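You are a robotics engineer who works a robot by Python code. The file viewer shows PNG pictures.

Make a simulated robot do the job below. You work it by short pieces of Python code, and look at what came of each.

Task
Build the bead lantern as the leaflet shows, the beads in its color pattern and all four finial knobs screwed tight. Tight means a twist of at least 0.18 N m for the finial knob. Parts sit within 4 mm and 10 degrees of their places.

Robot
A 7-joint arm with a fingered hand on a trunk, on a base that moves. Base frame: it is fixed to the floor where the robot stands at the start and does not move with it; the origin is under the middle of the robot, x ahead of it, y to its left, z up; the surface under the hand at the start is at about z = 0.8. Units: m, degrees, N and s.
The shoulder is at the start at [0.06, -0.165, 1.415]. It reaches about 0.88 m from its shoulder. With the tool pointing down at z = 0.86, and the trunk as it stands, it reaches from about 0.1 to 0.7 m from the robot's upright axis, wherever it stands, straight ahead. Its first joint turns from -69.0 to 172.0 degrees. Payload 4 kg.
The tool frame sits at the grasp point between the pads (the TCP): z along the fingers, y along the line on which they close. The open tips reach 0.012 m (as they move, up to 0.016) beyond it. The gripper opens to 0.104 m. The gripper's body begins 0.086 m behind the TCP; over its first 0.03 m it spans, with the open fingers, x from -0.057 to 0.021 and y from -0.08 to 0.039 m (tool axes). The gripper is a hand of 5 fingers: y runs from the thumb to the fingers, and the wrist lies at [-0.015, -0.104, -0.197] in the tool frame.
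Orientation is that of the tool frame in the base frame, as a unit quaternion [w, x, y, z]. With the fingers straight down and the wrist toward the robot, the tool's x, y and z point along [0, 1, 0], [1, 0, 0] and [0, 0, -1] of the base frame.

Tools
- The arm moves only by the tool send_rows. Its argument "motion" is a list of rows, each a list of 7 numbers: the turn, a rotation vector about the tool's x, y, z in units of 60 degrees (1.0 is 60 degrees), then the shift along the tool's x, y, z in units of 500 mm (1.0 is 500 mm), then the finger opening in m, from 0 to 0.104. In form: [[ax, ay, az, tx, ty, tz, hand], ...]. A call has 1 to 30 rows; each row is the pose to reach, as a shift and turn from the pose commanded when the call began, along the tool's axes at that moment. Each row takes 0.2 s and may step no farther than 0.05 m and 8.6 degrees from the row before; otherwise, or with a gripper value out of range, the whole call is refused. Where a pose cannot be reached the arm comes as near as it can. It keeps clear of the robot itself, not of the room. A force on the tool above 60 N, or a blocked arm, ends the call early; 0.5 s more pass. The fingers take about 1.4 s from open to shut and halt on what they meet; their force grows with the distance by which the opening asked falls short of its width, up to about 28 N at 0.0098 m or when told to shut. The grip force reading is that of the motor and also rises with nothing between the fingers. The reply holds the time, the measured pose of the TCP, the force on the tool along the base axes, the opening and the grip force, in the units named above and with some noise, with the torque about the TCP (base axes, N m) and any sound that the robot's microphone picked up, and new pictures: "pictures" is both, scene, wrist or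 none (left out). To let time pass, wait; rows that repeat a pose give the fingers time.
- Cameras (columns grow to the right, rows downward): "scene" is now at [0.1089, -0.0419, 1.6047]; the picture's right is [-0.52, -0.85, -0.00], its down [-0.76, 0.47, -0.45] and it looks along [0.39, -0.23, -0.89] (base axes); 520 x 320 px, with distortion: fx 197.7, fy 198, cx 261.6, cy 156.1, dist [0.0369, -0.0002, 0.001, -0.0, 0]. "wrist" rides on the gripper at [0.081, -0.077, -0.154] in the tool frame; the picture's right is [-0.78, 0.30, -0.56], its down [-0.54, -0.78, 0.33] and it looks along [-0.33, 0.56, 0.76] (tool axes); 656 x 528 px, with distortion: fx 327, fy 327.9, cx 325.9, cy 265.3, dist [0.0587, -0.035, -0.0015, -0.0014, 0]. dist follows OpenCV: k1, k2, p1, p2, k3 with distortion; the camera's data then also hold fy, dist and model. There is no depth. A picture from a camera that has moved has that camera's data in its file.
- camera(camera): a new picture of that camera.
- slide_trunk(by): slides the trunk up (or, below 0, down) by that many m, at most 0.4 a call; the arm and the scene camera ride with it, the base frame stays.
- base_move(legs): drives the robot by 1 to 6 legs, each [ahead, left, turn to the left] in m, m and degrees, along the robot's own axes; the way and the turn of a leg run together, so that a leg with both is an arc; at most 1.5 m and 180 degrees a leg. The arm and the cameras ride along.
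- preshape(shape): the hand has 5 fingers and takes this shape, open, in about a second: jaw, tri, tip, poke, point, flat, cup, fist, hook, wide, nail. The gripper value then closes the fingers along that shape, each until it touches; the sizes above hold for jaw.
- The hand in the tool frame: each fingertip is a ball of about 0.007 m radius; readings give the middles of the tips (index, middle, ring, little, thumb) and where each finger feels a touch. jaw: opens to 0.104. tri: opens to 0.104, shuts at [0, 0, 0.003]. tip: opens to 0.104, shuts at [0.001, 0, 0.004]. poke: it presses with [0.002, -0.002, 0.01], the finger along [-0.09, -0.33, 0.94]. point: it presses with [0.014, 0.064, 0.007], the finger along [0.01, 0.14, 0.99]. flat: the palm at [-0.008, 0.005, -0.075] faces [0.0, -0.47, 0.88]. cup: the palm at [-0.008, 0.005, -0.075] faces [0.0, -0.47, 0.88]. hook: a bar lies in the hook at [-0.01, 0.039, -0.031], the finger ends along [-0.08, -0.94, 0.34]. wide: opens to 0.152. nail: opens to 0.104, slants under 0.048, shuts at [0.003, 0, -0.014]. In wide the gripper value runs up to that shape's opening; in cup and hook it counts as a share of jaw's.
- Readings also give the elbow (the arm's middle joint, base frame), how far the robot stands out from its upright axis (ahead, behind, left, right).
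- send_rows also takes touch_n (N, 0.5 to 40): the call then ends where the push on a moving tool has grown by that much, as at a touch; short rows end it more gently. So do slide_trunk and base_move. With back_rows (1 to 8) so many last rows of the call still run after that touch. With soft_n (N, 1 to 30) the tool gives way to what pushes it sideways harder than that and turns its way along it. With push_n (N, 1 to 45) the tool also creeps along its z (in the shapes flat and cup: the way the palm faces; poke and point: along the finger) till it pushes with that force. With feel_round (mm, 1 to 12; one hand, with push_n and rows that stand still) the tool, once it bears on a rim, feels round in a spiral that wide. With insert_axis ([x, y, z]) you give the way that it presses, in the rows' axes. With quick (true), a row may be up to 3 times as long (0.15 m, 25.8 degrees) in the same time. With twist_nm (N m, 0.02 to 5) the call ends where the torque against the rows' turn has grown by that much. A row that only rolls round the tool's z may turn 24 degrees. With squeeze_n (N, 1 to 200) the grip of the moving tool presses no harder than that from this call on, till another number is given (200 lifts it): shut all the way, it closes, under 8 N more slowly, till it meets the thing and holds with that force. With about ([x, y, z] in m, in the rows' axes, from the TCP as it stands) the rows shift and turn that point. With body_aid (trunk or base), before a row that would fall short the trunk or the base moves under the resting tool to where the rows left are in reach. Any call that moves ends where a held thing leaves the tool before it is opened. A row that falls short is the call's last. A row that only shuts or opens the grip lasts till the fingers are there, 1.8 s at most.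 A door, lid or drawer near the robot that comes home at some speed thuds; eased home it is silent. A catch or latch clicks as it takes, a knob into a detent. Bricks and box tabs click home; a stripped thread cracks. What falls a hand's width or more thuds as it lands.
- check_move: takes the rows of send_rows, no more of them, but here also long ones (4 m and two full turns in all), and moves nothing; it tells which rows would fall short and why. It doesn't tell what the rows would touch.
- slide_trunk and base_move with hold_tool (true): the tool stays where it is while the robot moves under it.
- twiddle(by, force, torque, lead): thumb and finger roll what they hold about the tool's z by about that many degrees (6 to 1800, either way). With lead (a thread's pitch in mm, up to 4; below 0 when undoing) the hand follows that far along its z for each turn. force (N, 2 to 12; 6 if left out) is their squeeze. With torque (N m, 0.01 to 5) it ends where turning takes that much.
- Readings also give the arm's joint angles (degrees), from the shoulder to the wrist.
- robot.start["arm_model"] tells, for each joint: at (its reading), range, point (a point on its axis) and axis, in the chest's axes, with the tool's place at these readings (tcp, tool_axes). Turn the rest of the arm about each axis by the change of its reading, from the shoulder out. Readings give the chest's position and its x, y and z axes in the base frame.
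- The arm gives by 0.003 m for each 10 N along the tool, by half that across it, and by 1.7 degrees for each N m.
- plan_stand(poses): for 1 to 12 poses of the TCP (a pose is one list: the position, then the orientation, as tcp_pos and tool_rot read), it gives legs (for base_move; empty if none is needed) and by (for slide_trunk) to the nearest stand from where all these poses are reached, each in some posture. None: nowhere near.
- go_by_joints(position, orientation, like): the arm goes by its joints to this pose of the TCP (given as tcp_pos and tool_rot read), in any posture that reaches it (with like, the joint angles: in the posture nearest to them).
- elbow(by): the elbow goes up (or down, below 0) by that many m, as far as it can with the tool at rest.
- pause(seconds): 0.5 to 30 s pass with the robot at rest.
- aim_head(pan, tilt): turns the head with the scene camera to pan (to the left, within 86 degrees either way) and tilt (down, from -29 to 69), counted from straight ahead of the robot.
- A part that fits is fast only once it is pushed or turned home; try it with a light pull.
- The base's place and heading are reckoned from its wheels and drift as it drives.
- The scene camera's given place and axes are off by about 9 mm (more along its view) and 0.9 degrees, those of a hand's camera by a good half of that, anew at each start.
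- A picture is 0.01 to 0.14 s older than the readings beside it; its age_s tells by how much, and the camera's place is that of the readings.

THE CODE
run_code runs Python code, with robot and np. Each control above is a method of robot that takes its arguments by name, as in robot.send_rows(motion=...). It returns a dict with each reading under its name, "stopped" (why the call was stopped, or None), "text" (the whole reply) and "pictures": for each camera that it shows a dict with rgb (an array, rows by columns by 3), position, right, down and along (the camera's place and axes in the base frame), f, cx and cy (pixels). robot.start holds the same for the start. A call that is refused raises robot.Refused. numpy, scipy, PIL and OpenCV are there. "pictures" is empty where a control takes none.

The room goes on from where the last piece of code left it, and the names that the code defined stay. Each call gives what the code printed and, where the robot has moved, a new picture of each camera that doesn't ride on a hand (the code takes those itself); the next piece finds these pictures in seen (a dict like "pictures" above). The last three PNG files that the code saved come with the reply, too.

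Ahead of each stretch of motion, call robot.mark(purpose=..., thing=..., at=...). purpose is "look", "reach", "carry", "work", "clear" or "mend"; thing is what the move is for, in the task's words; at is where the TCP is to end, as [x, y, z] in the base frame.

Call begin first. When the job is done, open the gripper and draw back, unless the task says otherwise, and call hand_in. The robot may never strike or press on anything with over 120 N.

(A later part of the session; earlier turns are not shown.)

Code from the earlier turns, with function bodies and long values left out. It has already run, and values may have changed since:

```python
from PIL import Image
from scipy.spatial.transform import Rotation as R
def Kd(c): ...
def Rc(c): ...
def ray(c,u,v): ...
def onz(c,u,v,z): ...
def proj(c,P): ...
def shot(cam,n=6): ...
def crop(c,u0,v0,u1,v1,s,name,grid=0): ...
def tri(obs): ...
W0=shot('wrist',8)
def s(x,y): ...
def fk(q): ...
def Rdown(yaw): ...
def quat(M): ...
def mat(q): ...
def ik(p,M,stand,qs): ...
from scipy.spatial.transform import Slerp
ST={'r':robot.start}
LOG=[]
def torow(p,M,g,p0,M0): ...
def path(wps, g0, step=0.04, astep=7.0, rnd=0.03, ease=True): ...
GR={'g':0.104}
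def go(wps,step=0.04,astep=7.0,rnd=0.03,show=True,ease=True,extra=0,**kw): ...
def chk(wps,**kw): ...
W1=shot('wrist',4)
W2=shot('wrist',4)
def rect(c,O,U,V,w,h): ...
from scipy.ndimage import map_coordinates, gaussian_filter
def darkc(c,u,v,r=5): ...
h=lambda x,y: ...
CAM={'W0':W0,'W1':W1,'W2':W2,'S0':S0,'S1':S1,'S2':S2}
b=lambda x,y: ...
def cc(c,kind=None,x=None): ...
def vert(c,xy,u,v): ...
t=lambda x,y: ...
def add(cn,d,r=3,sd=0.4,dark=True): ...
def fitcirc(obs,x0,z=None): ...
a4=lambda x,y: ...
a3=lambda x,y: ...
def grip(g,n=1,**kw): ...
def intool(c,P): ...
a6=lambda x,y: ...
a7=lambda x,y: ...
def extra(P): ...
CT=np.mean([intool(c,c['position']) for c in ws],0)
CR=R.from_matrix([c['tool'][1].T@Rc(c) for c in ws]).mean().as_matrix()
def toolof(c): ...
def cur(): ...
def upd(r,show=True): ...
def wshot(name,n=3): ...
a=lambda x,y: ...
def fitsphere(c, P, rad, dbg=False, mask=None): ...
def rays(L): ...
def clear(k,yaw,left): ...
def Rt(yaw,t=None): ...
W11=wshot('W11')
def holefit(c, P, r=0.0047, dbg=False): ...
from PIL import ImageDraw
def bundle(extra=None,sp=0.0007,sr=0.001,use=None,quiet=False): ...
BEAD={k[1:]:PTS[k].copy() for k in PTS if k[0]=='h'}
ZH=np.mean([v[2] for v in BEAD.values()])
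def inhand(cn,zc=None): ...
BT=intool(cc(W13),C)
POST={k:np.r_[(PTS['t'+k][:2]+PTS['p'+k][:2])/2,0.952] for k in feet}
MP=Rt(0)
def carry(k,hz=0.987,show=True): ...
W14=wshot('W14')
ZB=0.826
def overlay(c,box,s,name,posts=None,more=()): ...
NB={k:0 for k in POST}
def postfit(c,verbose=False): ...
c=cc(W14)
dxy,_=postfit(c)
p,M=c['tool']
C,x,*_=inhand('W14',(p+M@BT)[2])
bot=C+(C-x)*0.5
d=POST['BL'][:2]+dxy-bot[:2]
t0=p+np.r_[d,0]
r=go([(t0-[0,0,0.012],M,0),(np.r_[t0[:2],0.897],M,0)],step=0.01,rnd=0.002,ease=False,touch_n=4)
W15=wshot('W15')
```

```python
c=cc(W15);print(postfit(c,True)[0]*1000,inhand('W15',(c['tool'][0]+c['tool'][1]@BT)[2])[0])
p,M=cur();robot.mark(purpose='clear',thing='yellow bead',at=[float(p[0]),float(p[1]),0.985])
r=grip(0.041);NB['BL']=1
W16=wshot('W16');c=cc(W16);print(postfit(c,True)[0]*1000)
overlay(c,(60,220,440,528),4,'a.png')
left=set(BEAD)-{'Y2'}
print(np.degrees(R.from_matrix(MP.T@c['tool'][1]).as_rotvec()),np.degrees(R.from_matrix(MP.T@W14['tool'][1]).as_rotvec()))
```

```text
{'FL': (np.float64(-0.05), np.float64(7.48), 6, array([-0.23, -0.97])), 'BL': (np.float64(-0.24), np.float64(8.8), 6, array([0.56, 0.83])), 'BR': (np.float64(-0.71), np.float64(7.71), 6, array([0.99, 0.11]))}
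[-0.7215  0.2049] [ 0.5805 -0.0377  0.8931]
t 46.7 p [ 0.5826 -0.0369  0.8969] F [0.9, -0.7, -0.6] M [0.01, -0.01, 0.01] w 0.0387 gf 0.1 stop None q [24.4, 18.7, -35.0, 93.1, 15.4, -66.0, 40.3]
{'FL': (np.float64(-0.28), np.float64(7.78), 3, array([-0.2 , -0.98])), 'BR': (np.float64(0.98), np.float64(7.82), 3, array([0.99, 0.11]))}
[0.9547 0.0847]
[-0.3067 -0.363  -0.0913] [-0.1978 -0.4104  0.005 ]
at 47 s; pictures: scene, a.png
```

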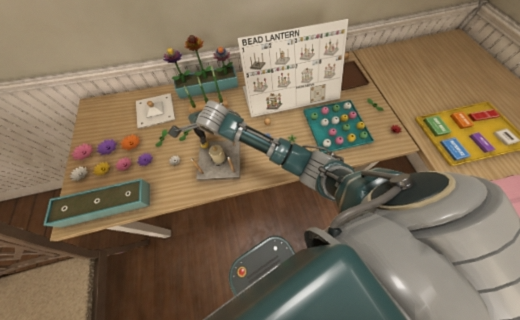

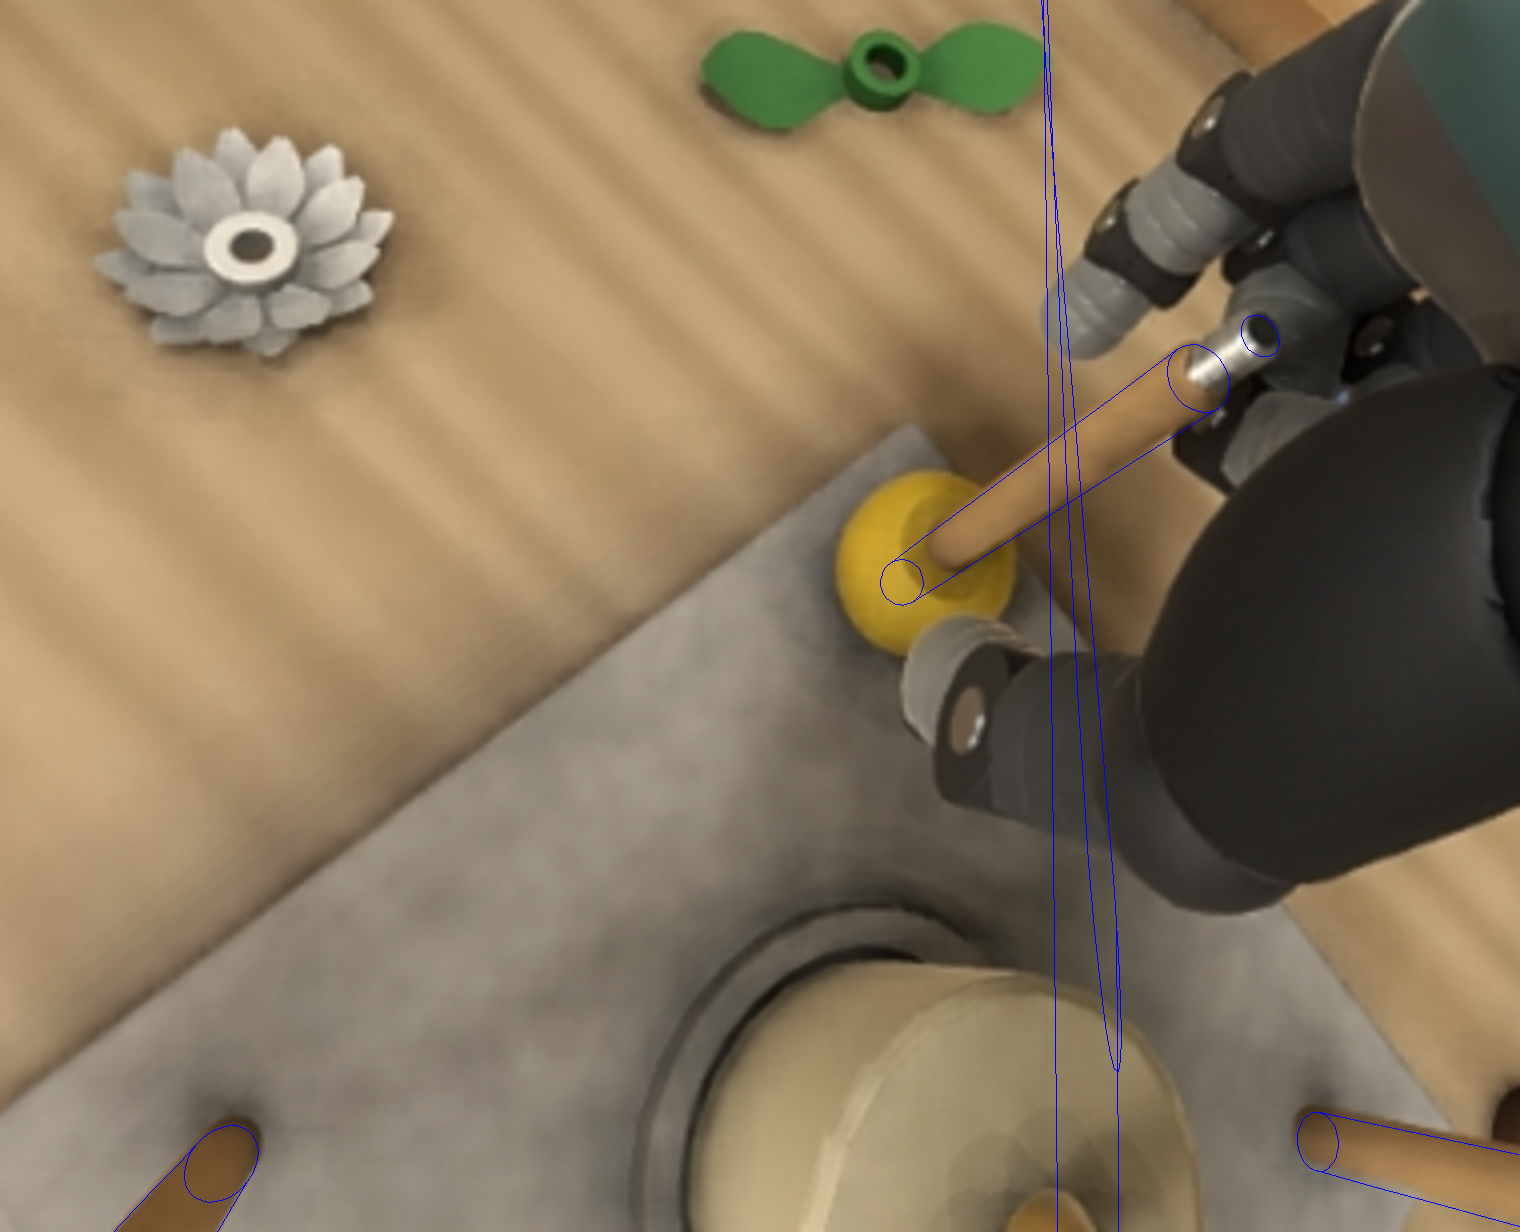

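```python
c11=cc(W11);c0,c1,c2=cc(W0),cc(W1),cc(W2)
a11=lambda x,y:(130+x/5-.5,270+y/5-.5)
for z in (0.81,0.815,0.82):
    print(z,onz(c11,*a11(68,728),z),onz(c1,*h(335,652),z),onz(c1,*h(576,451),z),onz(c2,*h(880,857),z),onz(c0,263,247.5,z),onz(c0,344,338,z),onz(c2,*h(973,980),z))
def topview(c,x0,x1,y0,y1,z,res=0.0004):
    return rect(c,np.array([x1,y1,z]),np.array([0,y0-y1,0]),np.array([x0-x1,0,0]),int((y1-y0)/res),int((x1-x0)/res))
zr=0.814
TRAY=np.array([onz(c11,*a11(68,728),zr),onz(c1,*h(576,451),zr),onz(c0,344,338,zr),onz(c0,262.5,450,zr)]);print(TRAY,[np.linalg.norm(TRAY[i]-TRAY[i-1]) for i in range(4)])
ims=[]
for c in (c0,c1,c11):
    im=Image.fromarray(topview(c,0.23,0.55,-0.72,-0.40,zr,0.0006));d=ImageDraw.Draw(im)
    xy=lambda P:((-0.40-P[1])/0.0006,(0.55-P[0])/0.0006)
    d.line([xy(P) for P in list(TRAY)+[TRAY[0]]],fill=(255,0,0))
    for k,P in BEAD.items(): d.text(xy(P),k,fill=(0,0,0))
    ims.append(np.array(im))
Image.fromarray(np.hstack(ims)).save('a.png')
```

```text
0.81 [ 0.3181 -0.4256  0.81  ] [ 0.3207 -0.4256  0.81  ] [ 0.5306 -0.4928  0.81  ] [ 0.5007 -0.5741  0.81  ] [ 0.5264 -0.493   0.81  ] [ 0.4598 -0.6998  0.81  ] [ 0.4601 -0.7003  0.81  ]
0.815 [ 0.318  -0.4261  0.815 ] [ 0.3193 -0.4253  0.815 ] [ 0.5265 -0.4916  0.815 ] [ 0.4982 -0.5684  0.815 ] [ 0.5231 -0.492   0.815 ] [ 0.4572 -0.6967  0.815 ] [ 0.4582 -0.693   0.815 ]
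0.82 [ 0.3178 -0.4266  0.82  ] [ 0.318 -0.425  0.82 ] [ 0.5225 -0.4905  0.82  ] [ 0.4957 -0.5626  0.82  ] [ 0.5198 -0.4911  0.82  ] [ 0.4546 -0.6936  0.82  ] [ 0.4562 -0.6856  0.82  ]
[[ 0.318  -0.426   0.814 ]
 [ 0.5273 -0.4918  0.814 ]
 [ 0.4577 -0.6973  0.814 ]
 [ 0.2518 -0.6217  0.814 ]] [np.float64(0.20656858882009219), np.float64(0.21946997909233615), np.float64(0.21693133771794076), np.float64(0.21933139238007887)]
at 47 s; pictures: a.png
```

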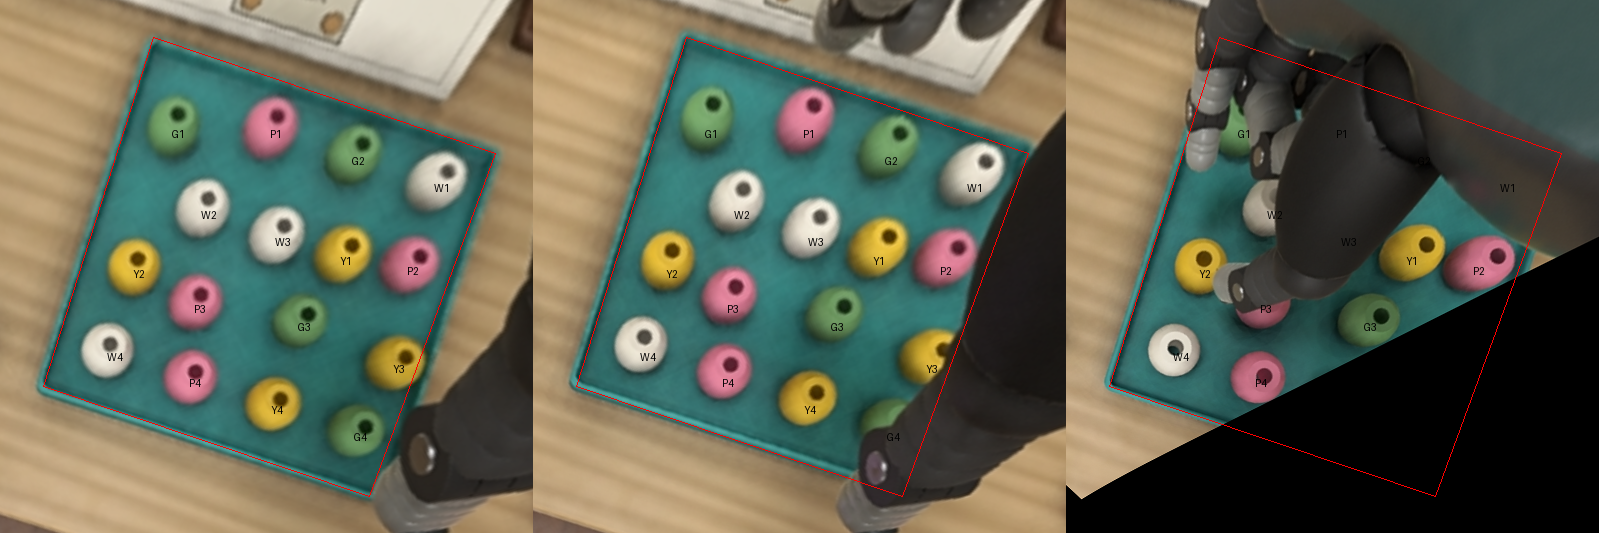

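```python
TRAY=np.array([[0.318,-0.4255,0.818],[0.523,-0.491,0.818],[0.456,-0.695,0.818],[0.251,-0.629,0.818]])
def clear(k,yaw,left):
    y=np.array([np.cos(np.radians(yaw)),np.sin(np.radians(yaw))]);m=1
    for sgn in (1,-1):
        f=BEAD[k][:2]+sgn*0.0266*y;f2=BEAD[k][:2]+sgn*0.031*y
        for j in left:
            if j!=k: m=min(m,np.linalg.norm(BEAD[j][:2]-f)-0.0235,np.linalg.norm(BEAD[j][:2]-f2)-0.022)
        for i in range(4):
            A,B=TRAY[i,:2],TRAY[(i+1)%4,:2];n=(B-A)/np.linalg.norm(B-A);v=f-A;m=min(m,-(n[0]*v[1]-n[1]*v[0])-0.002-0.0072)
    return m
YMAX={'W1':-25,'G2':-12,'P2':-12,'Y3':0,'P1':5,'G4':15,'Y1':0,'G1':15,'W3':10,'G3':15}
def best(k,left):
    ys=range(-90,YMAX.get(k,20)+1,3);sc=[min(clear(k,y,left),0.006)*1000-0.03*abs(y+15) for y in ys];i=int(np.argmax(sc));return ys[i],clear(k,ys[i],left),sc[i]
from functools import lru_cache
@lru_cache(None)
def bst(k,left): return best(k,left)
import itertools
beam=[(0,frozenset(set(BEAD)-{'Y2'}),('Y2',),())]
for stepi in range(1,16):
    nb={}
    for sc,left,seq,info in beam:
        used={s_[0] for s_ in seq[(stepi//4)*4:]}
        for k in left:
            if k[0] in used: continue
            near=frozenset(j for j in left if np.linalg.norm(BEAD[j]-BEAD[k])<0.065)
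            y,cl,s_=bst(k,near);t=(sc+s_+2*min(0,cl*1000-3),left-{k},seq+(k,),info+((k,y,round(cl*1000,1)),))
            if t[1] not in nb or nb[t[1]][0]<t[0]: nb[t[1]]=t
    beam=sorted(nb.values(),key=lambda t:-t[0])[:300]
PLAN=list(beam[0][3]);print(PLAN)
```

```text
[('P4', -69, np.float64(6.9)), ('G2', -84, np.float64(4.7)), ('W3', -15, np.float64(8.6)), ('G1', -15, np.float64(7.7)), ('P3', -24, np.float64(6.8)), ('W2', -15, np.float64(15.9)), ('Y4', -66, np.float64(6.1)), ('G3', 3, np.float64(6.4)), ('Y1', -15, np.float64(22.4)), ('P1', -87, np.float64(6.7)), ('W1', -66, np.float64(-1.6)), ('P2', -15, np.float64(6.8)), ('G4', 15, np.float64(1.8)), ('Y3', -15, np.float64(7.9)), ('W4', -60, np.float64(3.0))]
at 47 s; pictures: none, as the robot has not moved
```

```python
def meas():
    p1,M1=toolof(robot.camera(camera='wrist')['pictures']['wrist']);r=ST['r']
    return (p1+np.array(r['tcp_pos']))/2,R.from_matrix([M1,mat(r['tool_rot'])]).mean().as_matrix()
EST={'p':(W15['tool'][0]+W16['tool'][0]+np.array(LOG[-1]['tcp_pos'])+np.array(LOG[-2]['tcp_pos']))/4,'M':R.from_matrix([W14['tool'][1],W15['tool'][1],W16['tool'][1],mat(LOG[-1]['tool_rot']),mat(LOG[-2]['tool_rot'])]).mean().as_matrix()}
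def cur(): return EST['p'].copy(),EST['M'].copy()
def upd(r,show=True,pred=None,al=1.0,ar=1.0):
    ST['r']=r;LOG.append({k:v for k,v in r.items() if k!='pictures'});pm,Mm=meas()
    if pred is None: pred=cur()
    dp=pm-pred[0];dr=R.from_matrix(pred[1].T@Mm).as_rotvec()
    if np.linalg.norm(dp)>0.004: al=1.0
    if np.linalg.norm(dr)>0.017: ar=1.0
    EST['p']=pred[0]+al*dp;EST['M']=pred[1]@R.from_rotvec(ar*dr).as_matrix();ST['dp']=dp;ST['dr']=np.degrees(dr)
    if show: print('t',r['clock'],'p',EST['p'],'dp',np.round(dp*1000,1),'dr',np.round(np.degrees(dr),2),'F',r['ft_force'],'w',r['grip_width'],'gf',r['gripper_force'],'stop',r['stopped'] and r['stopped'][:70],'q',np.round(r['joint angles']).astype(int))
    for l in r['text'].split('\n'):
        if any(w in l for w in ('sound','heard','thud','click','short','left the','crack')): print('  >>',l)
    return r
def go(wps,step=0.04,astep=7.0,rnd=0.03,show=True,ease=True,extra=0,check=False,**kw):
    rows=path(wps,GR['g'],step,astep,rnd,ease);rows+=[rows[-1]]*extra;rows=[[float(x) for x in row] for row in rows]
    if check:
        t_=robot.check_move(motion=rows)['text']
        if 'every row is in reach' not in t_: raise RuntimeError(t_)
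    L=np.linalg.norm(np.array(wps[-1][0])-cur()[0])
    r=robot.send_rows(motion=rows,**kw);GR['g']=wps[-1][2]
    free=not r['stopped'] and 'push_n' not in kw and 'soft_n' not in kw
    return upd(r,show,(np.array(wps[-1][0],float),wps[-1][1]),al=(0.7 if L>0.15 else 0.35) if free else 1.0,ar=0.35)
def grip(g,n=1,show=True,**kw):
    r=robot.send_rows(motion=[[0,0,0,0,0,0,float(g)]]*n,**kw);GR['g']=g;return upd(r,show,al=0.3,ar=0.2)
def wshot(name=None,n=2):
    c=shot('wrist',n);p,M=cur();c['raw']=dict(c);c['tool']=(p,M);c['position']=p+M@CT;c['right'],c['down'],c['along']=(M@CR).T
    CAM[name or 'last']=c;return c
COL={'Y':'yellow','G':'green','W':'white','P':'pink'}
WHERE=[{'Y':'BL','G':'BR','W':'FR','P':'FL'},{'G':'BL','W':'BR','P':'FR','Y':'FL'},{'W':'BL','P':'BR','Y':'FR','G':'FL'},{'P':'BL','Y':'BR','G':'FR','W':'FL'}]
PIN=np.array([0.0,-0.0008,0.0036]);DONE=['Y2'];TILES=[]
def tile(c,box=(230,260,410,420),s=3):
    TILES.append(np.array(Image.fromarray(c['rgb']).crop(box).resize(((box[2]-box[0])*s,(box[3]-box[1])*s),Image.BICUBIC)))
def sheet(name='a.png',nc=3):
    T=TILES+[0*TILES[0]]*((-len(TILES))%nc);Image.fromarray(np.vstack([np.hstack(T[i:i+nc]) for i in range(0,len(T),nc)])).save(name);TILES.clear()
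def pick(k,yaw,op=0.040):
    p,M=cur();Mk=Rt(yaw);tg=np.r_[BEAD[k][:2],ZH-0.013]-Mk@PIN;ST['thing']=COL[k[0]]+' bead'
    robot.mark(purpose='reach',thing=ST['thing'],at=[float(v) for v in tg])
    up=np.r_[p[:2],1.003];mid=up+(tg-up)*0.5;mid[2]=0.99;mid[0]=max(mid[0],0.43 if tg[1]>-0.52 else 0.40)
    Mm=Slerp([0,1],R.from_matrix([M,Mk]))(0.5).as_matrix()
    go([(up,M,GR['g']),(mid,Mm,op),(tg+[0,0,0.085],Mk,op),(tg+[0,0,0.04],Mk,op)],rnd=0.035,step=0.044,astep=7.5,check=True)
    c=cc(wshot('pk'));tile(c);x,r_,n=holefit(c,[*BEAD[k][:2],ZH],0.0045);print(' hole',k,x,round(r_,4),n,np.round((x-BEAD[k])*1000,1))
    assert n>=36 and abs(r_-0.0045)<0.0005,'hole fit'
    tg=x-[0,0,0.013]-Mk@PIN
    r=go([(tg+[0,0,0.022],Mk,op),(tg,Mk,op)],step=0.02,rnd=0.005);assert np.linalg.norm(r['ft_force'])<4,'force'
    r=grip(0.0,squeeze_n=8);assert 0.02<r['grip_width']<0.032,'grip'
    c=cc(wshot('in'));tile(c);C,x,n2,n,rad=inhand('in',ZH-0.013);ST['BT']=intool(c,C)
    print(' in hand',np.round(ST['BT']*1000,1),'lean',np.round((x-C)[:2]*1000,1),n2,n,round(rad,4))
    assert n2>25 and n>=36 and np.linalg.norm((x-C)[:2])<0.0015,'in hand'
DXY={k:np.zeros(2) for k in POST};DXY['BL']=np.array([0.0005,0.0008])
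def carry(k):
    p,M=cur();tg=np.r_[POST[k][:2]+DXY[k],0.986]-MP@ST['BT'];ST['endz']=max(0.897,ZB+0.013+0.026*NB[k]+0.0045)
    robot.mark(purpose='carry',thing=ST['thing'],at=[float(tg[0]),float(tg[1]),ST['endz']])
    mid=p+(tg-p)*0.45;mid[2]=1.0;mid[0]=max(mid[0],0.43)
    Mm=Slerp([0,1],R.from_matrix([M,MP]))(0.55).as_matrix()
    r=go([(p+[0,0,0.075],M,0),(mid,Mm,0),(tg+[0,0,0.016],MP,0),(tg,MP,0)],rnd=0.035,step=0.044,astep=7.5,check=True)
    assert r['grip_width']>0.02 and not r['stopped']
    c=cc(wshot('hv'));tile(c);p,M=cur();C,x,n2,n,rad=inhand('hv',(p+M@ST['BT'])[2]);dxy,info=postfit(c)
    bot=C+(C-x)*0.5;ST['corr']=POST[k][:2]+dxy-bot[:2];ST['dxy']=dxy;ST['info']=info
    print(' bead',C,'lean',np.round((x-C)[:2]*1000,1),n2,n,'post off',np.round(dxy*1000,1),{a_:(float(b_[0]),b_[2]) for a_,b_ in info.items()},'corr',np.round(ST['corr']*1000,1))
k,yaw,_=PLAN[0];pick(k,yaw);carry(WHERE[0][k[0]]);sheet()
overlay(cc(CAM['hv']),(60,220,440,528),4,'b.png',posts={'FL':POST['FL']})
```

```text
t 51.4 p [ 0.3228 -0.5151  0.8624] dp [-0.7 -0.8  0.6] dr [-0.14 -0.25  0.01] F [0.3, -0.3, -0.3] w 0.0387 gf 0.1 stop None q [-32  32  28 108  12 -61  69]
 hole P4 [ 0.3244 -0.5136  0.8314] 0.0044 48 [ 0.7 -0.1  0. ]
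t 52.6 p [ 0.3241 -0.5145  0.8217] dp [ 0.2  0.2 -0.6] dr [-0.14 -0.24  0.01] F [-0.4, -0.2, -0.3] w 0.0387 gf 0.0 stop None q [-30  31  24 102   8 -55  70]
t 53.9 p [ 0.3242 -0.5145  0.8216] dp [ 0.3  0.1 -0.5] dr [-0.1  -0.16  0.03] F [-0.1, 0.1, 0.9] w 0.0239 gf 7.6 stop None q [-30  31  24 102   8 -56  70]
 in hand [-1.9 -1.6  2.9] lean [0.1 0.6] 48 48 0.0154
t 57.8 p [0.4825 0.0185 0.9905] dp [ 0.2 -0.2  1.8] dr [0.09 0.11 0.07] F [0.4, -0.3, -0.2] w 0.0239 gf 7.9 stop None q [ 23  18 -41 118  10 -89  52]
 bead [0.4812 0.0183 0.9873] lean [-0.3 -0.4] 44 48 post off [-1.1 -0.3] {'FL': (-0.86, 33), 'FR': (-1.11, 11)} corr [-1.6 -1.4]
at 58 s; pictures: scene, a.png, b.png
```

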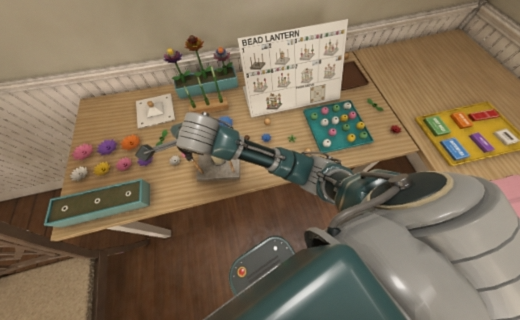

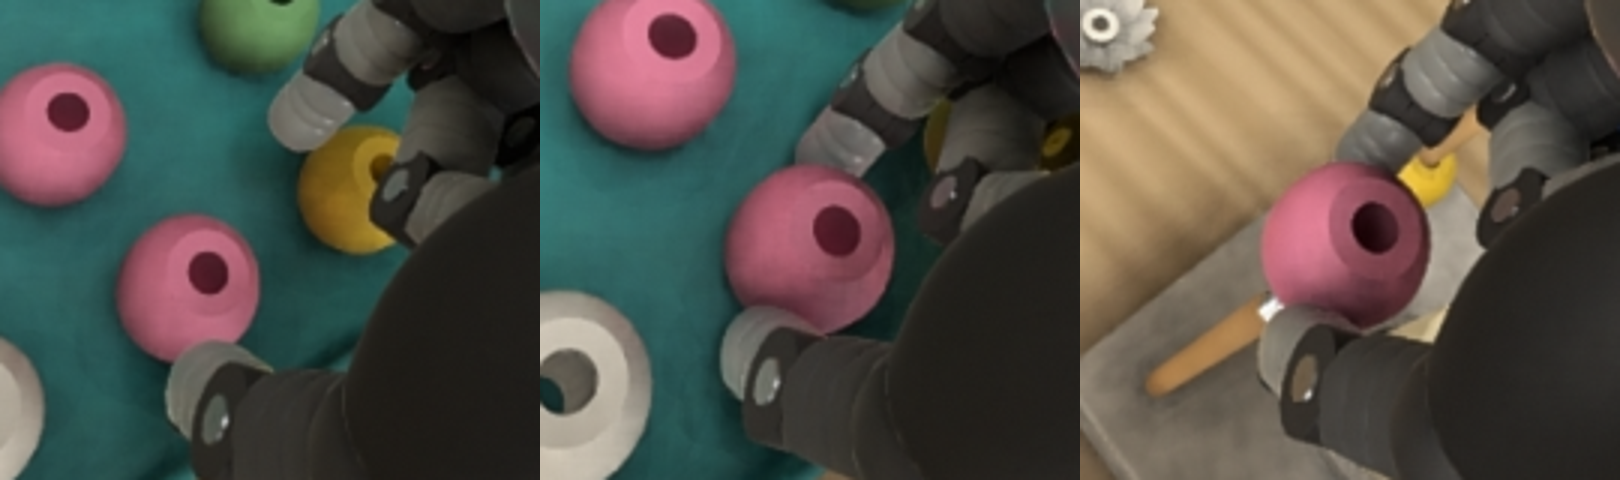

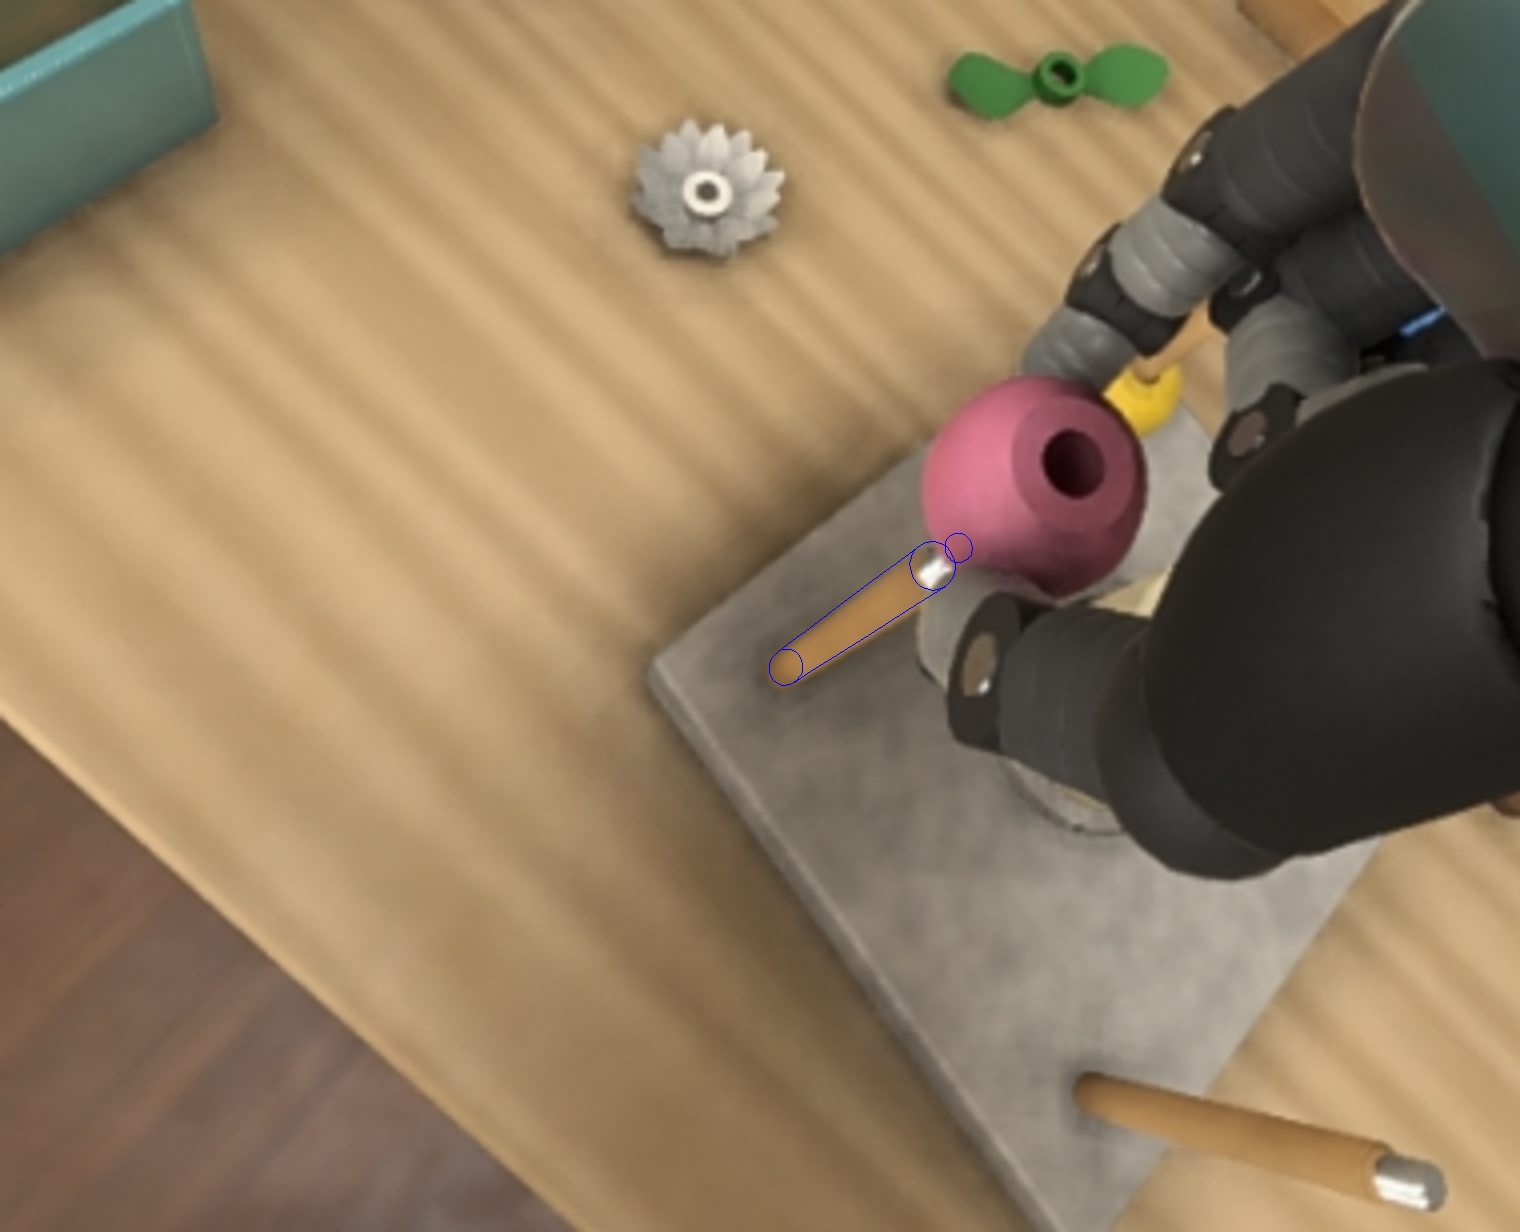

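```python
for cn in ('pk','in'):
    c=cc(CAM[cn]);print(cn,[(k,np.round((holefit(c,[*BEAD[k][:2],ZH],0.0045)[0]-BEAD[k])[:2]*1000,1)) for k in ('P4','P3','W4','G3')])
def thread(k):
    p,M=cur();t0=p+np.r_[ST['corr'],0];zc=ZB+0.013+0.026*NB[k];ze=max(0.893,zc+0.0015)-(M@ST['BT'])[2]
    r=go([(t0-[0,0,0.012],M,0),(np.r_[t0[:2],ze],M,0)],step=0.012,rnd=0.002,ease=False,touch_n=4.5)
    tile(cc(wshot('th')));return r,cur()[0][2]-ze
def release(k,b):
    p,M=cur();robot.mark(purpose='clear',thing=ST['thing'],at=[float(p[0]),float(p[1]),1.0])
    grip(0.041,show=False);NB[k]+=1;DONE.append(b);tile(cc(wshot('rl')))
r,dz=thread('FL');print(dz)
if dz<0.004: release('FL','P4');DXY['FL']=ST['dxy']
sheet()
```

```text
pk [('P4', array([ 0.7, -0.1])), ('P3', array([ 0.8, -0.3])), ('W4', array([0.7, 0. ])), ('G3', array([ 1. , -0.4]))]
in [('P4', array([-1.1,  0.6])), ('P3', array([-0.7, -0.7])), ('W4', array([-0.9, -0.4])), ('G3', array([-0.6, -0.9]))]
t 62.0 p [0.4815 0.0171 0.8966] dp [1.6 0.4 1. ] dr [0.08 0.15 0.04] F [-0.8, 0.7, -0.4] w 0.0242 gf 8.0 stop None q [ 16  19 -43 109   5 -73  52]
0.0003672979616836658
at 64 s; pictures: scene, a.png
```

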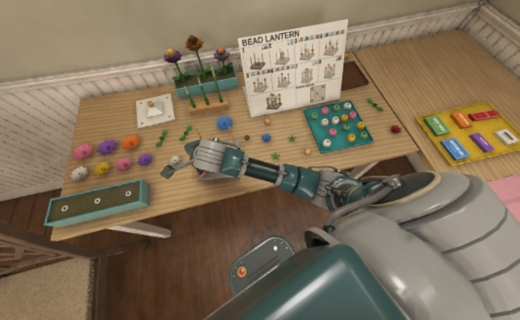

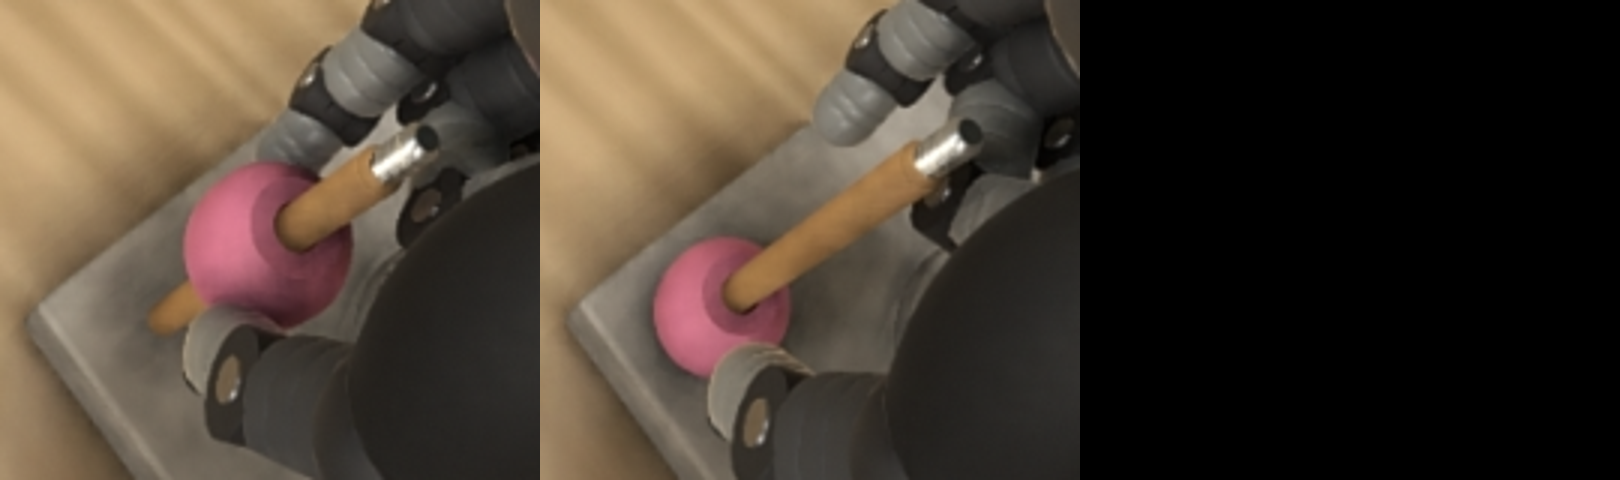

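```python
def cycle(i):
    b_,yaw,_=PLAN[i];L=len(DONE)//4;k=WHERE[L][b_[0]];assert NB[k]==L;print('==',b_,'layer',L+1,k)
    pick(b_,yaw);carry(k)
    assert len(ST['info'])>=2 and np.linalg.norm(ST['corr'])<0.004,'post fit'
    r,dz=thread(k);print(' short by',round(dz,4));assert dz<0.004,'not down'
    release(k,b_);DXY[k]=(DXY[k]+ST['dxy'])/2
try:
    cycle(1);cycle(2)
finally: sheet(nc=5)
```

```text
== G2 layer 1 BR
t 68.6 p [ 0.4567 -0.612   0.8608] dp [ 0.7  0.1 -1.6] dr [ 0.3   0.31 -0.23] F [-0.6, -0.3, 0.2] w 0.0417 gf 0.2 stop None q [  2  42  12  74   9 -64  77]
 hole G2 [ 0.4558 -0.6109  0.8314] 0.0044 48 [-1.2  0.3 -0.4]
t 69.6 p [ 0.4555 -0.6115  0.822 ] dp [1.  0.7 0.2] dr [-0.21  0.   -0.26] F [0.3, 0.4, -0.4] w 0.0417 gf 0.1 stop None q [  4  40  10  68   6 -59  78]
t 71.1 p [ 0.4556 -0.6113  0.8219] dp [ 0.4  0.8 -0.3] dr [-0.12 -0.01 -0.16] F [0.5, -0.4, -0.4] w 0.028 gf 8.4 stop None q [  4  40  10  68   6 -59  78]
 in hand [-0.3  0.7  3.5] lean [0.  0.3] 53 48 0.0155
t 74.7 p [ 0.526  -0.1398  0.9906] dp [-0.1  0.7  1.6] dr [ 0.18 -0.15  0.04] F [-0.1, 0.3, 0.8] w 0.0264 gf 8.1 stop None q [ 20  36 -24 115  31 -77  40]
 bead [ 0.5266 -0.139   0.9871] lean [ 0.2 -0.1] 50 48 post off [ 0.4 -0.4] {'BR': (-0.09, 19), 'FR': (0.3, 31)} corr [ 0.6 -1.2]
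t 79.0 p [ 0.5265 -0.1414  0.8967] dp [-0.4 -1.2  0.7] dr [0.1  0.02 0.18] F [0.1, -0.3, -0.1] w 0.025 gf 7.8 stop None q [ 13  34 -27 105  26 -63  37]
 short by 0.0002
== W3 layer 1 FR
t 84.0 p [ 0.4097 -0.5662  0.8603] dp [ 1.  -0.5 -2.4] dr [ 0.1   0.13 -0.13] F [-0.6, -0.2, -0.6] w 0.0409 gf 0.1 stop None q [-17  54  17  72  81 -43 -18]
 hole W3 [ 0.4077 -0.5653  0.8314] 0.0045 48 [-0.7 -0.4  0.2]
t 85.0 p [ 0.4085 -0.5658  0.8223] dp [0.6 1.1 0.9] dr [ 0.11  0.14 -0.15] F [0.3, -0.3, 0.2] w 0.0409 gf 0.0 stop None q [-13  51  14  66  82 -42 -24]
t 86.5 p [ 0.4082 -0.5657  0.8223] dp [-1.3  0.2  0.1] dr [ 0.06  0.05 -0.08] F [-0.1, -0.5, 0.5] w 0.0292 gf 8.1 stop None q [-13  51  14  66  82 -42 -24]
 in hand [-0.7 -0.4  3.8] lean [ 0.4 -0.4] 44 48 0.0154
t 90.2 p [ 0.4271 -0.085   0.9894] dp [ 1.6 -0.9 -0.7] dr [-0.18  0.06  0.31] F [0.5, -0.5, -0.1] w 0.0273 gf 7.9 stop None q [  9  36 -29 133  19 -83  51]
 bead [ 0.4265 -0.0847  0.9855] lean [ 0.5 -0.3] 41 48 post off [-0.2 -0.3] {'FR': (-0.4, 32)} corr [-0.8  0. ]
Traceback (most recent call last):
  File "code39", line 9, in <module>
    cycle(1);cycle(2)
             ~~~~~^^^
  File "code39", line 5, in cycle
    assert len(ST['info'])>=2 and np.linalg.norm(ST['corr'])<0.004,'post fit'
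           ^^^^^^^^^^^^^^^^^^^^^^^^^^^^^^^^^^^^^^^^^^^^^^^^^^^^^^^
AssertionError: post fit
at 90 s; pictures: scene
```

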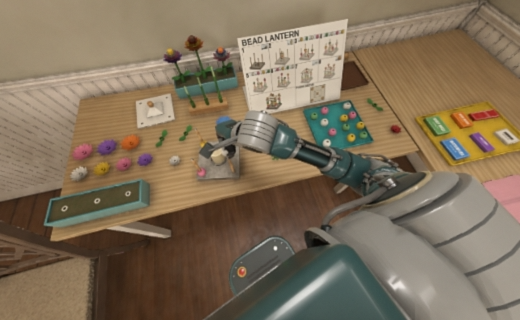

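```python
def shoulder(c,k,zlo=0.915):
    P=POST[k];im=gaussian_filter(c['rgb'].astype(float),(0.5,0.5,0));v=P[:2]-c['position'][:2];D=np.linalg.norm(v);v=v/D;n=np.array([-v[1],v[0],0])
    def samp(Q):
        uv=proj(c,Q.reshape(-1,3));return np.stack([map_coordinates(im[...,j],[uv[:,1],uv[:,0]],order=1,mode='nearest') for j in range(3)],-1).reshape(*Q.shape[:-1],3)
    ss=np.linspace(-0.008,0.008,161);zs=np.linspace(zlo,0.932,8)
    pr=samp(np.array([np.r_[P[:2],z]+ss[:,None]*n for z in zs]));g=np.linalg.norm(np.gradient(pr,axis=1),axis=2).mean(0);g=gaussian_filter(g,2)
    il=np.argmax(g[15:65])+15;ir=np.argmax(g[96:146])+96;lat=(ss[il]+ss[ir])/2;wid=ss[ir]-ss[il]
    zz=np.linspace(0.915,0.952,149);q=samp(np.array([np.r_[P[:2],z]+(lat+np.linspace(-0.001,0.001,5))[:,None]*n for z in zz])).mean(1)
    ch=(q[:,0]-q[:,2])/(q.sum(1)+20);hi=np.median(ch[:30]);i=np.argmax(ch<hi*0.55);za=np.interp(hi*0.55,ch[[i,i-1]],zz[[i,i-1]])
    return lat,wid,za,n[:2],v,D/(c['position'][2]-0.9385),hi
for cn,k in (('W14','BL'),('hv','FR'),('W10','BL'),('W10','BR'),('W7','BL'),('W16','BL')):
    c=cc(CAM[cn]);lat,wid,za,n,v,f_,hi=shoulder(c,k);dxy,_=postfit(c) if cn!='W14' else (np.array([0.0005,0.0012]),0)
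    print(cn,k,'lat',round(lat*1000,2),'w',round(wid*1000,1),'za',round(za,4),'f',round(f_,2),'hi',round(hi,2),'| fit lat',round(dxy@n*1000,2),'along',round(dxy@v*1000,2),'z of shoulder',round(za-dxy@v/f_,4),'edge z',round(za-(dxy@v-0.003)/f_,4))
overlay(cc(CAM['hv']),(200,280,400,440),7,'b.png',posts={'FR':POST['FR']})
```

```text
W14 BL lat 1.15 w 7.9 za 0.9315 f 0.4 hi 0.22 | fit lat 1.27 along -0.29 z of shoulder 0.9322 edge z 0.9397
hv FR lat 0.5 w 6.2 za 0.9294 f 0.39 hi 0.22 | fit lat -0.39 along -0.0 z of shoulder 0.9294 edge z 0.9371
W10 BL lat -0.3 w 8.2 za 0.936 f 0.63 hi 0.21 | fit lat -0.73 along -0.7 z of shoulder 0.9371 edge z 0.9418
W10 BR lat -0.5 w 8.0 za 0.9373 f 0.72 hi 0.23 | fit lat -1.01 along 0.02 z of shoulder 0.9373 edge z 0.9414
W7 BL lat 0.7 w 8.2 za 0.9385 f 1.03 hi 0.21 | fit lat 0.67 along -0.56 z of shoulder 0.939 edge z 0.9419
W16 BL lat 0.4 w 8.0 za 0.9372 f 0.71 hi 0.21 | fit lat 0.0 along 0.0 z of shoulder 0.9372 edge z 0.9414
at 90 s; pictures: b.png
```

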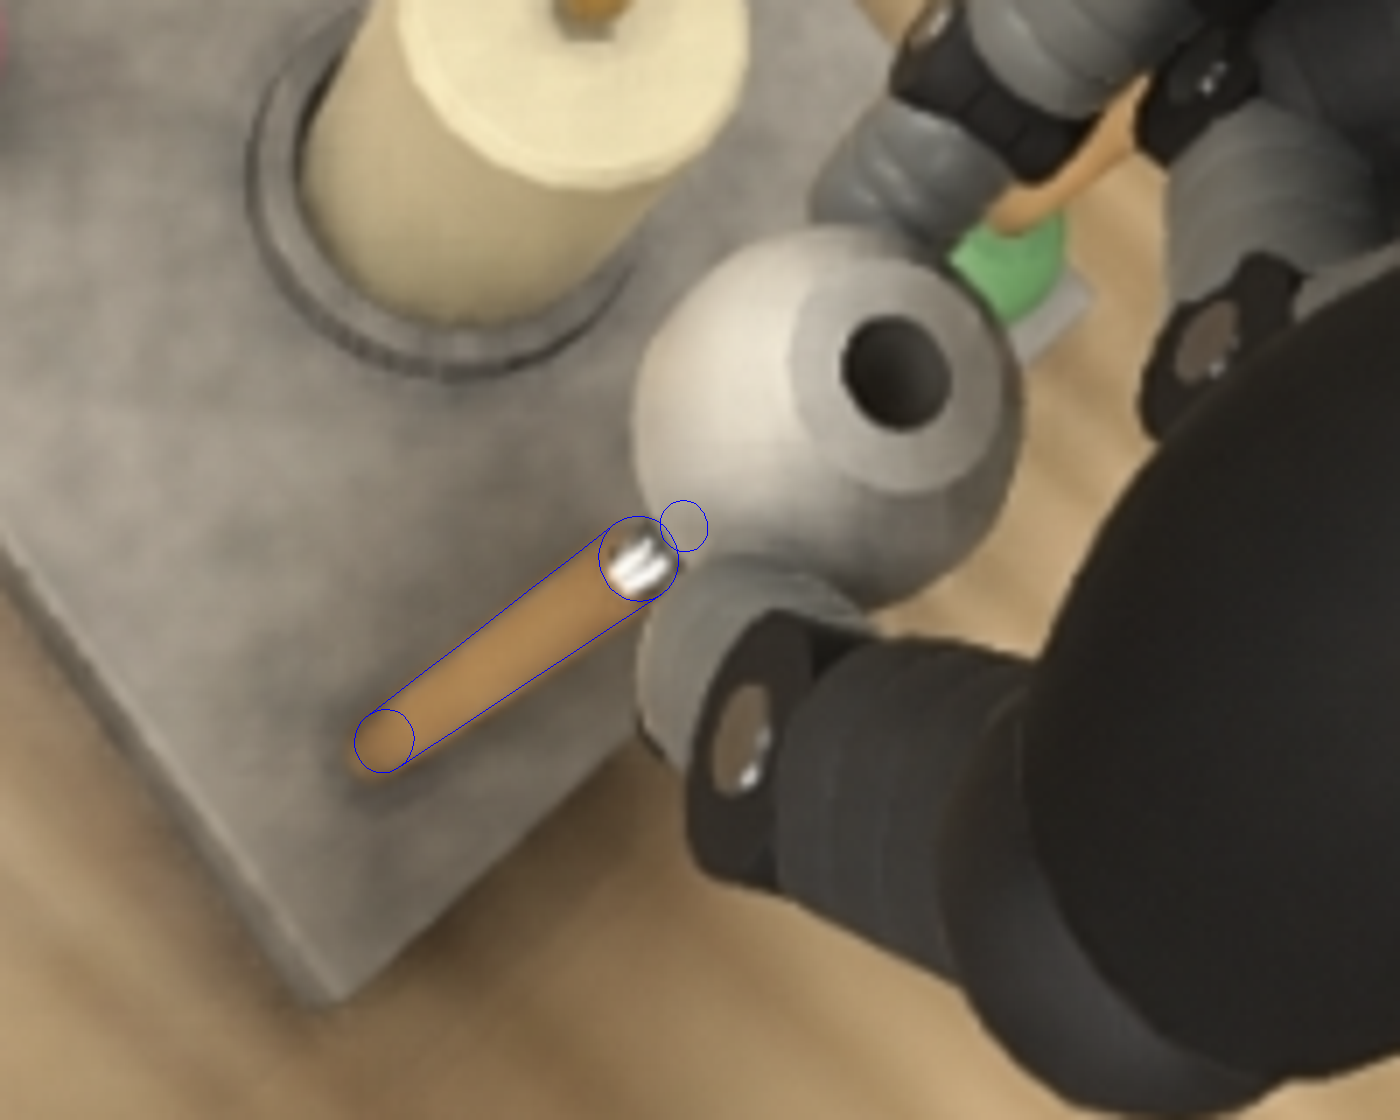

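```python
def shoulder(c,k):
    P=POST[k];im=gaussian_filter(c['rgb'].astype(float),(0.5,0.5,0));v=P[:2]-c['position'][:2];D=np.linalg.norm(v);v=v/D;n=np.array([-v[1],v[0],0])
    def samp(Q):
        uv=proj(c,Q.reshape(-1,3));return np.stack([map_coordinates(im[...,j],[uv[:,1],uv[:,0]],order=1,mode='nearest') for j in range(3)],-1).reshape(*Q.shape[:-1],3)
    ss=np.linspace(-0.008,0.008,65);L=[]
    for z in np.linspace(max(0.89,ZB+0.026*NB[k]+0.004),0.922,9):
        q=samp(np.r_[P[:2],z]+ss[:,None]*n);q=q/(q.sum(1,keepdims=True)+20);w=np.median(q[27:38],0);e=[]
        for side in (q[32::-1],q[32:]):
            bg=side[-5:].mean(0);d_=bg-w
            if np.linalg.norm(d_)<0.04: break
            e.append(np.interp(0.5,np.maximum.accumulate((side-w)@d_/(d_@d_)),ss[32:]))
        if len(e)==2 and 0.0065<e[0]+e[1]<0.0095: L.append(((e[1]-e[0])/2,e[0]+e[1]))
    lat=np.median(L,0)[0] if len(L)>=2 else DXY[k]@n[:2]
    zz=np.linspace(0.915,0.952,149);q=samp(np.array([np.r_[P[:2],z]+(lat+np.linspace(-0.001,0.001,5))[:,None]*n for z in zz])).mean(1)
    ch=(q[:,0]-q[:,2])/(q.sum(1)+20);hi=np.median(ch[:20]);i=np.argmax(ch<hi*0.55);za=np.interp(hi*0.55,ch[[i,i-1]],zz[[i,i-1]])
    al=(za-0.94)*D/(c['position'][2]-0.9385)+0.003
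    return lat*n[:2]+al*v,(round(lat*1000,2),round(al*1000,2),len(L),round(hi,2))
def measure(k):
    c=cc(CAM['hv']);p,M=cur();C,x,n2,n,rad=inhand('hv',(p+M@ST['BT'])[2]);d1,info=postfit(c);d2,i2=shoulder(c,k)
    dxy=(d1+d2)/2 if len(info)>=2 and np.linalg.norm(d1-d2)<0.0015 else d2
    bot=C+(C-x)*0.5;ST['corr']=POST[k][:2]+dxy-bot[:2];ST['dxy']=dxy;ST['ok']=np.linalg.norm(dxy-DXY[k])<0.003 and n2>25 and n>=36
    print(' bead',C,'lean',np.round((x-C)[:2]*1000,1),n2,n,'post off',np.round(d1*1000,1),len(info),np.round(d2*1000,1),[float(a_) for a_ in i2],'corr',np.round(ST['corr']*1000,1))
def carry(k):
    p,M=cur();tg=np.r_[POST[k][:2]+DXY[k],0.986]-MP@ST['BT'];ST['endz']=max(0.897,ZB+0.013+0.026*NB[k]+0.0045)
    robot.mark(purpose='carry',thing=ST['thing'],at=[float(tg[0]),float(tg[1]),ST['endz']])
    mid=p+(tg-p)*0.45;mid[2]=1.0;mid[0]=max(mid[0],0.43)
    Mm=Slerp([0,1],R.from_matrix([M,MP]))(0.55).as_matrix()
    r=go([(p+[0,0,0.075],M,0),(mid,Mm,0),(tg+[0,0,0.016],MP,0),(tg,MP,0)],rnd=0.035,step=0.044,astep=7.5,check=True)
    assert r['grip_width']>0.02 and not r['stopped']
    tile(cc(wshot('hv')));CAM['hv_%s%d'%(k,NB[k])]=CAM['hv'];measure(k)
def finish(k,b_):
    assert ST['ok'] and np.linalg.norm(ST['corr'])<0.004,'post fit'
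    r,dz=thread(k);print(' short by',round(dz,4));assert dz<0.004,'not down'
    release(k,b_);DXY[k]=(DXY[k]+ST['dxy'])/2
def cycle(i):
    b_,yaw,_=PLAN[i];L=len(DONE)//4;k=WHERE[L][b_[0]];assert NB[k]==L;print('==',b_,'layer',L+1,k)
    pick(b_,yaw);carry(k);finish(k,b_)
try:
    measure('FR');finish('FR','W3')
finally: sheet(nc=2)
```

```text
bead [ 0.4265 -0.0847  0.9855] lean [ 0.5 -0.3] 41 48 post off [-0.2 -0.3] 1 [-1.2  0.4] [-0.38, -1.25, 9.0, 0.22] corr [-1.9  0.7]
t 94.2 p [ 0.4251 -0.0842  0.8976] dp [-0.5  0.1  2. ] dr [-0.14  0.08  0.22] F [1.3, -1.2, 0.5] w 0.0266 gf 8.0 stop None q [  1  34 -32 123  11 -68  50]
 short by 0.0007
at 96 s; pictures: scene, a.png
```

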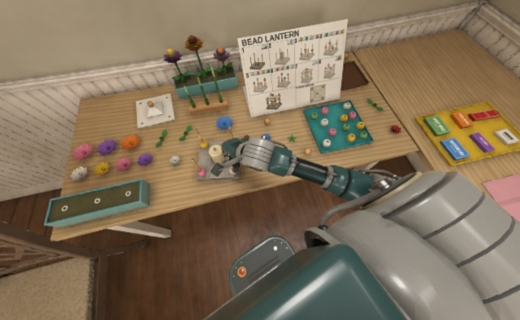

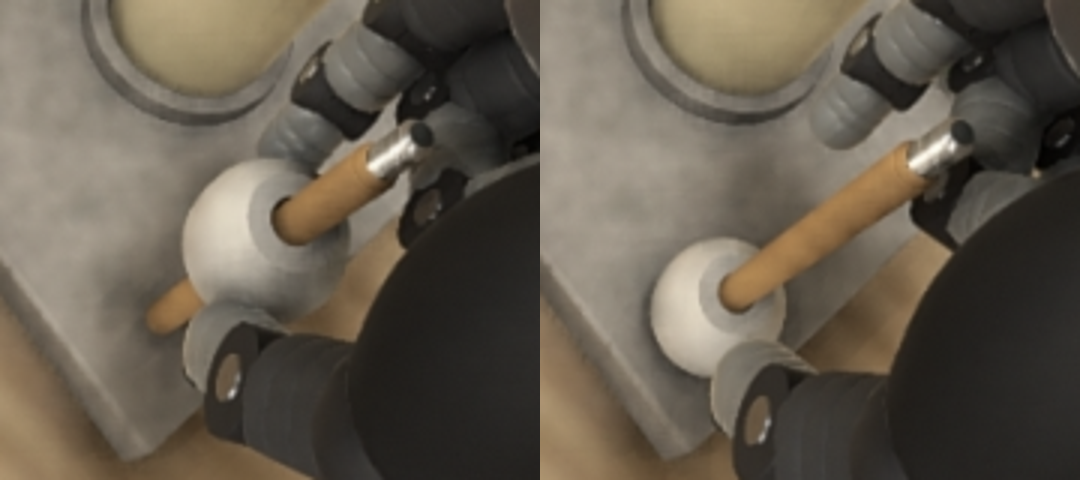

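```python
_sh=shoulder
def shoulder(c,k):
    d_,i_=_sh(c,k);v=POST[k][:2]-c['position'][:2];return d_+0.0004*v/np.linalg.norm(v),i_
try:
    cycle(3);cycle(4)
except Exception as e: print('HALT',repr(e))
sheet(nc=5)
```

```text
== G1 layer 2 BL
t 99.4 p [ 0.4733 -0.5041  0.8614] dp [-0.7  0.1 -0.8] dr [-0.1   0.16 -0.05] F [0.6, 0.3, 0.1] w 0.0404 gf 0.0 stop None q [ -7  57   0  77  71 -38   1]
 hole G1 [ 0.4721 -0.5042  0.8314] 0.0045 48 [-1.1 -1.  -0. ]
t 100.6 p [ 0.4735 -0.5053  0.8221] dp [ 2.3 -0.4  0.5] dr [-0.11  0.19 -0.03] F [-0.3, -0.3, -0.2] w 0.0404 gf 0.1 stop None q [ -3  53  -3  70  72 -36  -6]
t 101.7 p [ 0.4738 -0.5053  0.8224] dp [0.7 0.1 0.9] dr [-0.08  0.08  0.02] F [0.1, -1.0, -0.2] w 0.0275 gf 8.5 stop None q [ -3  53  -3  70  72 -36  -6]
 in hand [-0.3 -3.6  4. ] lean [ 0.4 -0.4] 33 48 0.0149
t 105.2 p [ 0.5855 -0.0364  0.9888] dp [-1.4  2.4 -1.7] dr [ 0.04 -0.09 -0.11] F [-0.3, 0.3, 0.2] w 0.0272 gf 8.2 stop None q [ 34  22 -37 101  22 -78  45]
 bead [ 0.5834 -0.0359  0.9848] lean [-0.2 -0.2] 50 48 post off [0. 0.] 0 [ 1.7 -0. ] [0.94, 0.98, 0.0, 0.22] corr [ 0.6 -2.5]
t 109.1 p [ 0.5868 -0.04    0.9123] dp [ 0.7 -1.1 15.3] dr [ 0.08 -0.14 -0.03] F [-2.7, -1.0, -1.9] w 0.0255 gf 7.5 stop stopped in row 8: the force on the tool changed by as much as was aske q [ 29  22 -39  94  19 -67  44]
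 short by 0.0153
HALT AssertionError('not down')
at 109 s; pictures: scene
```

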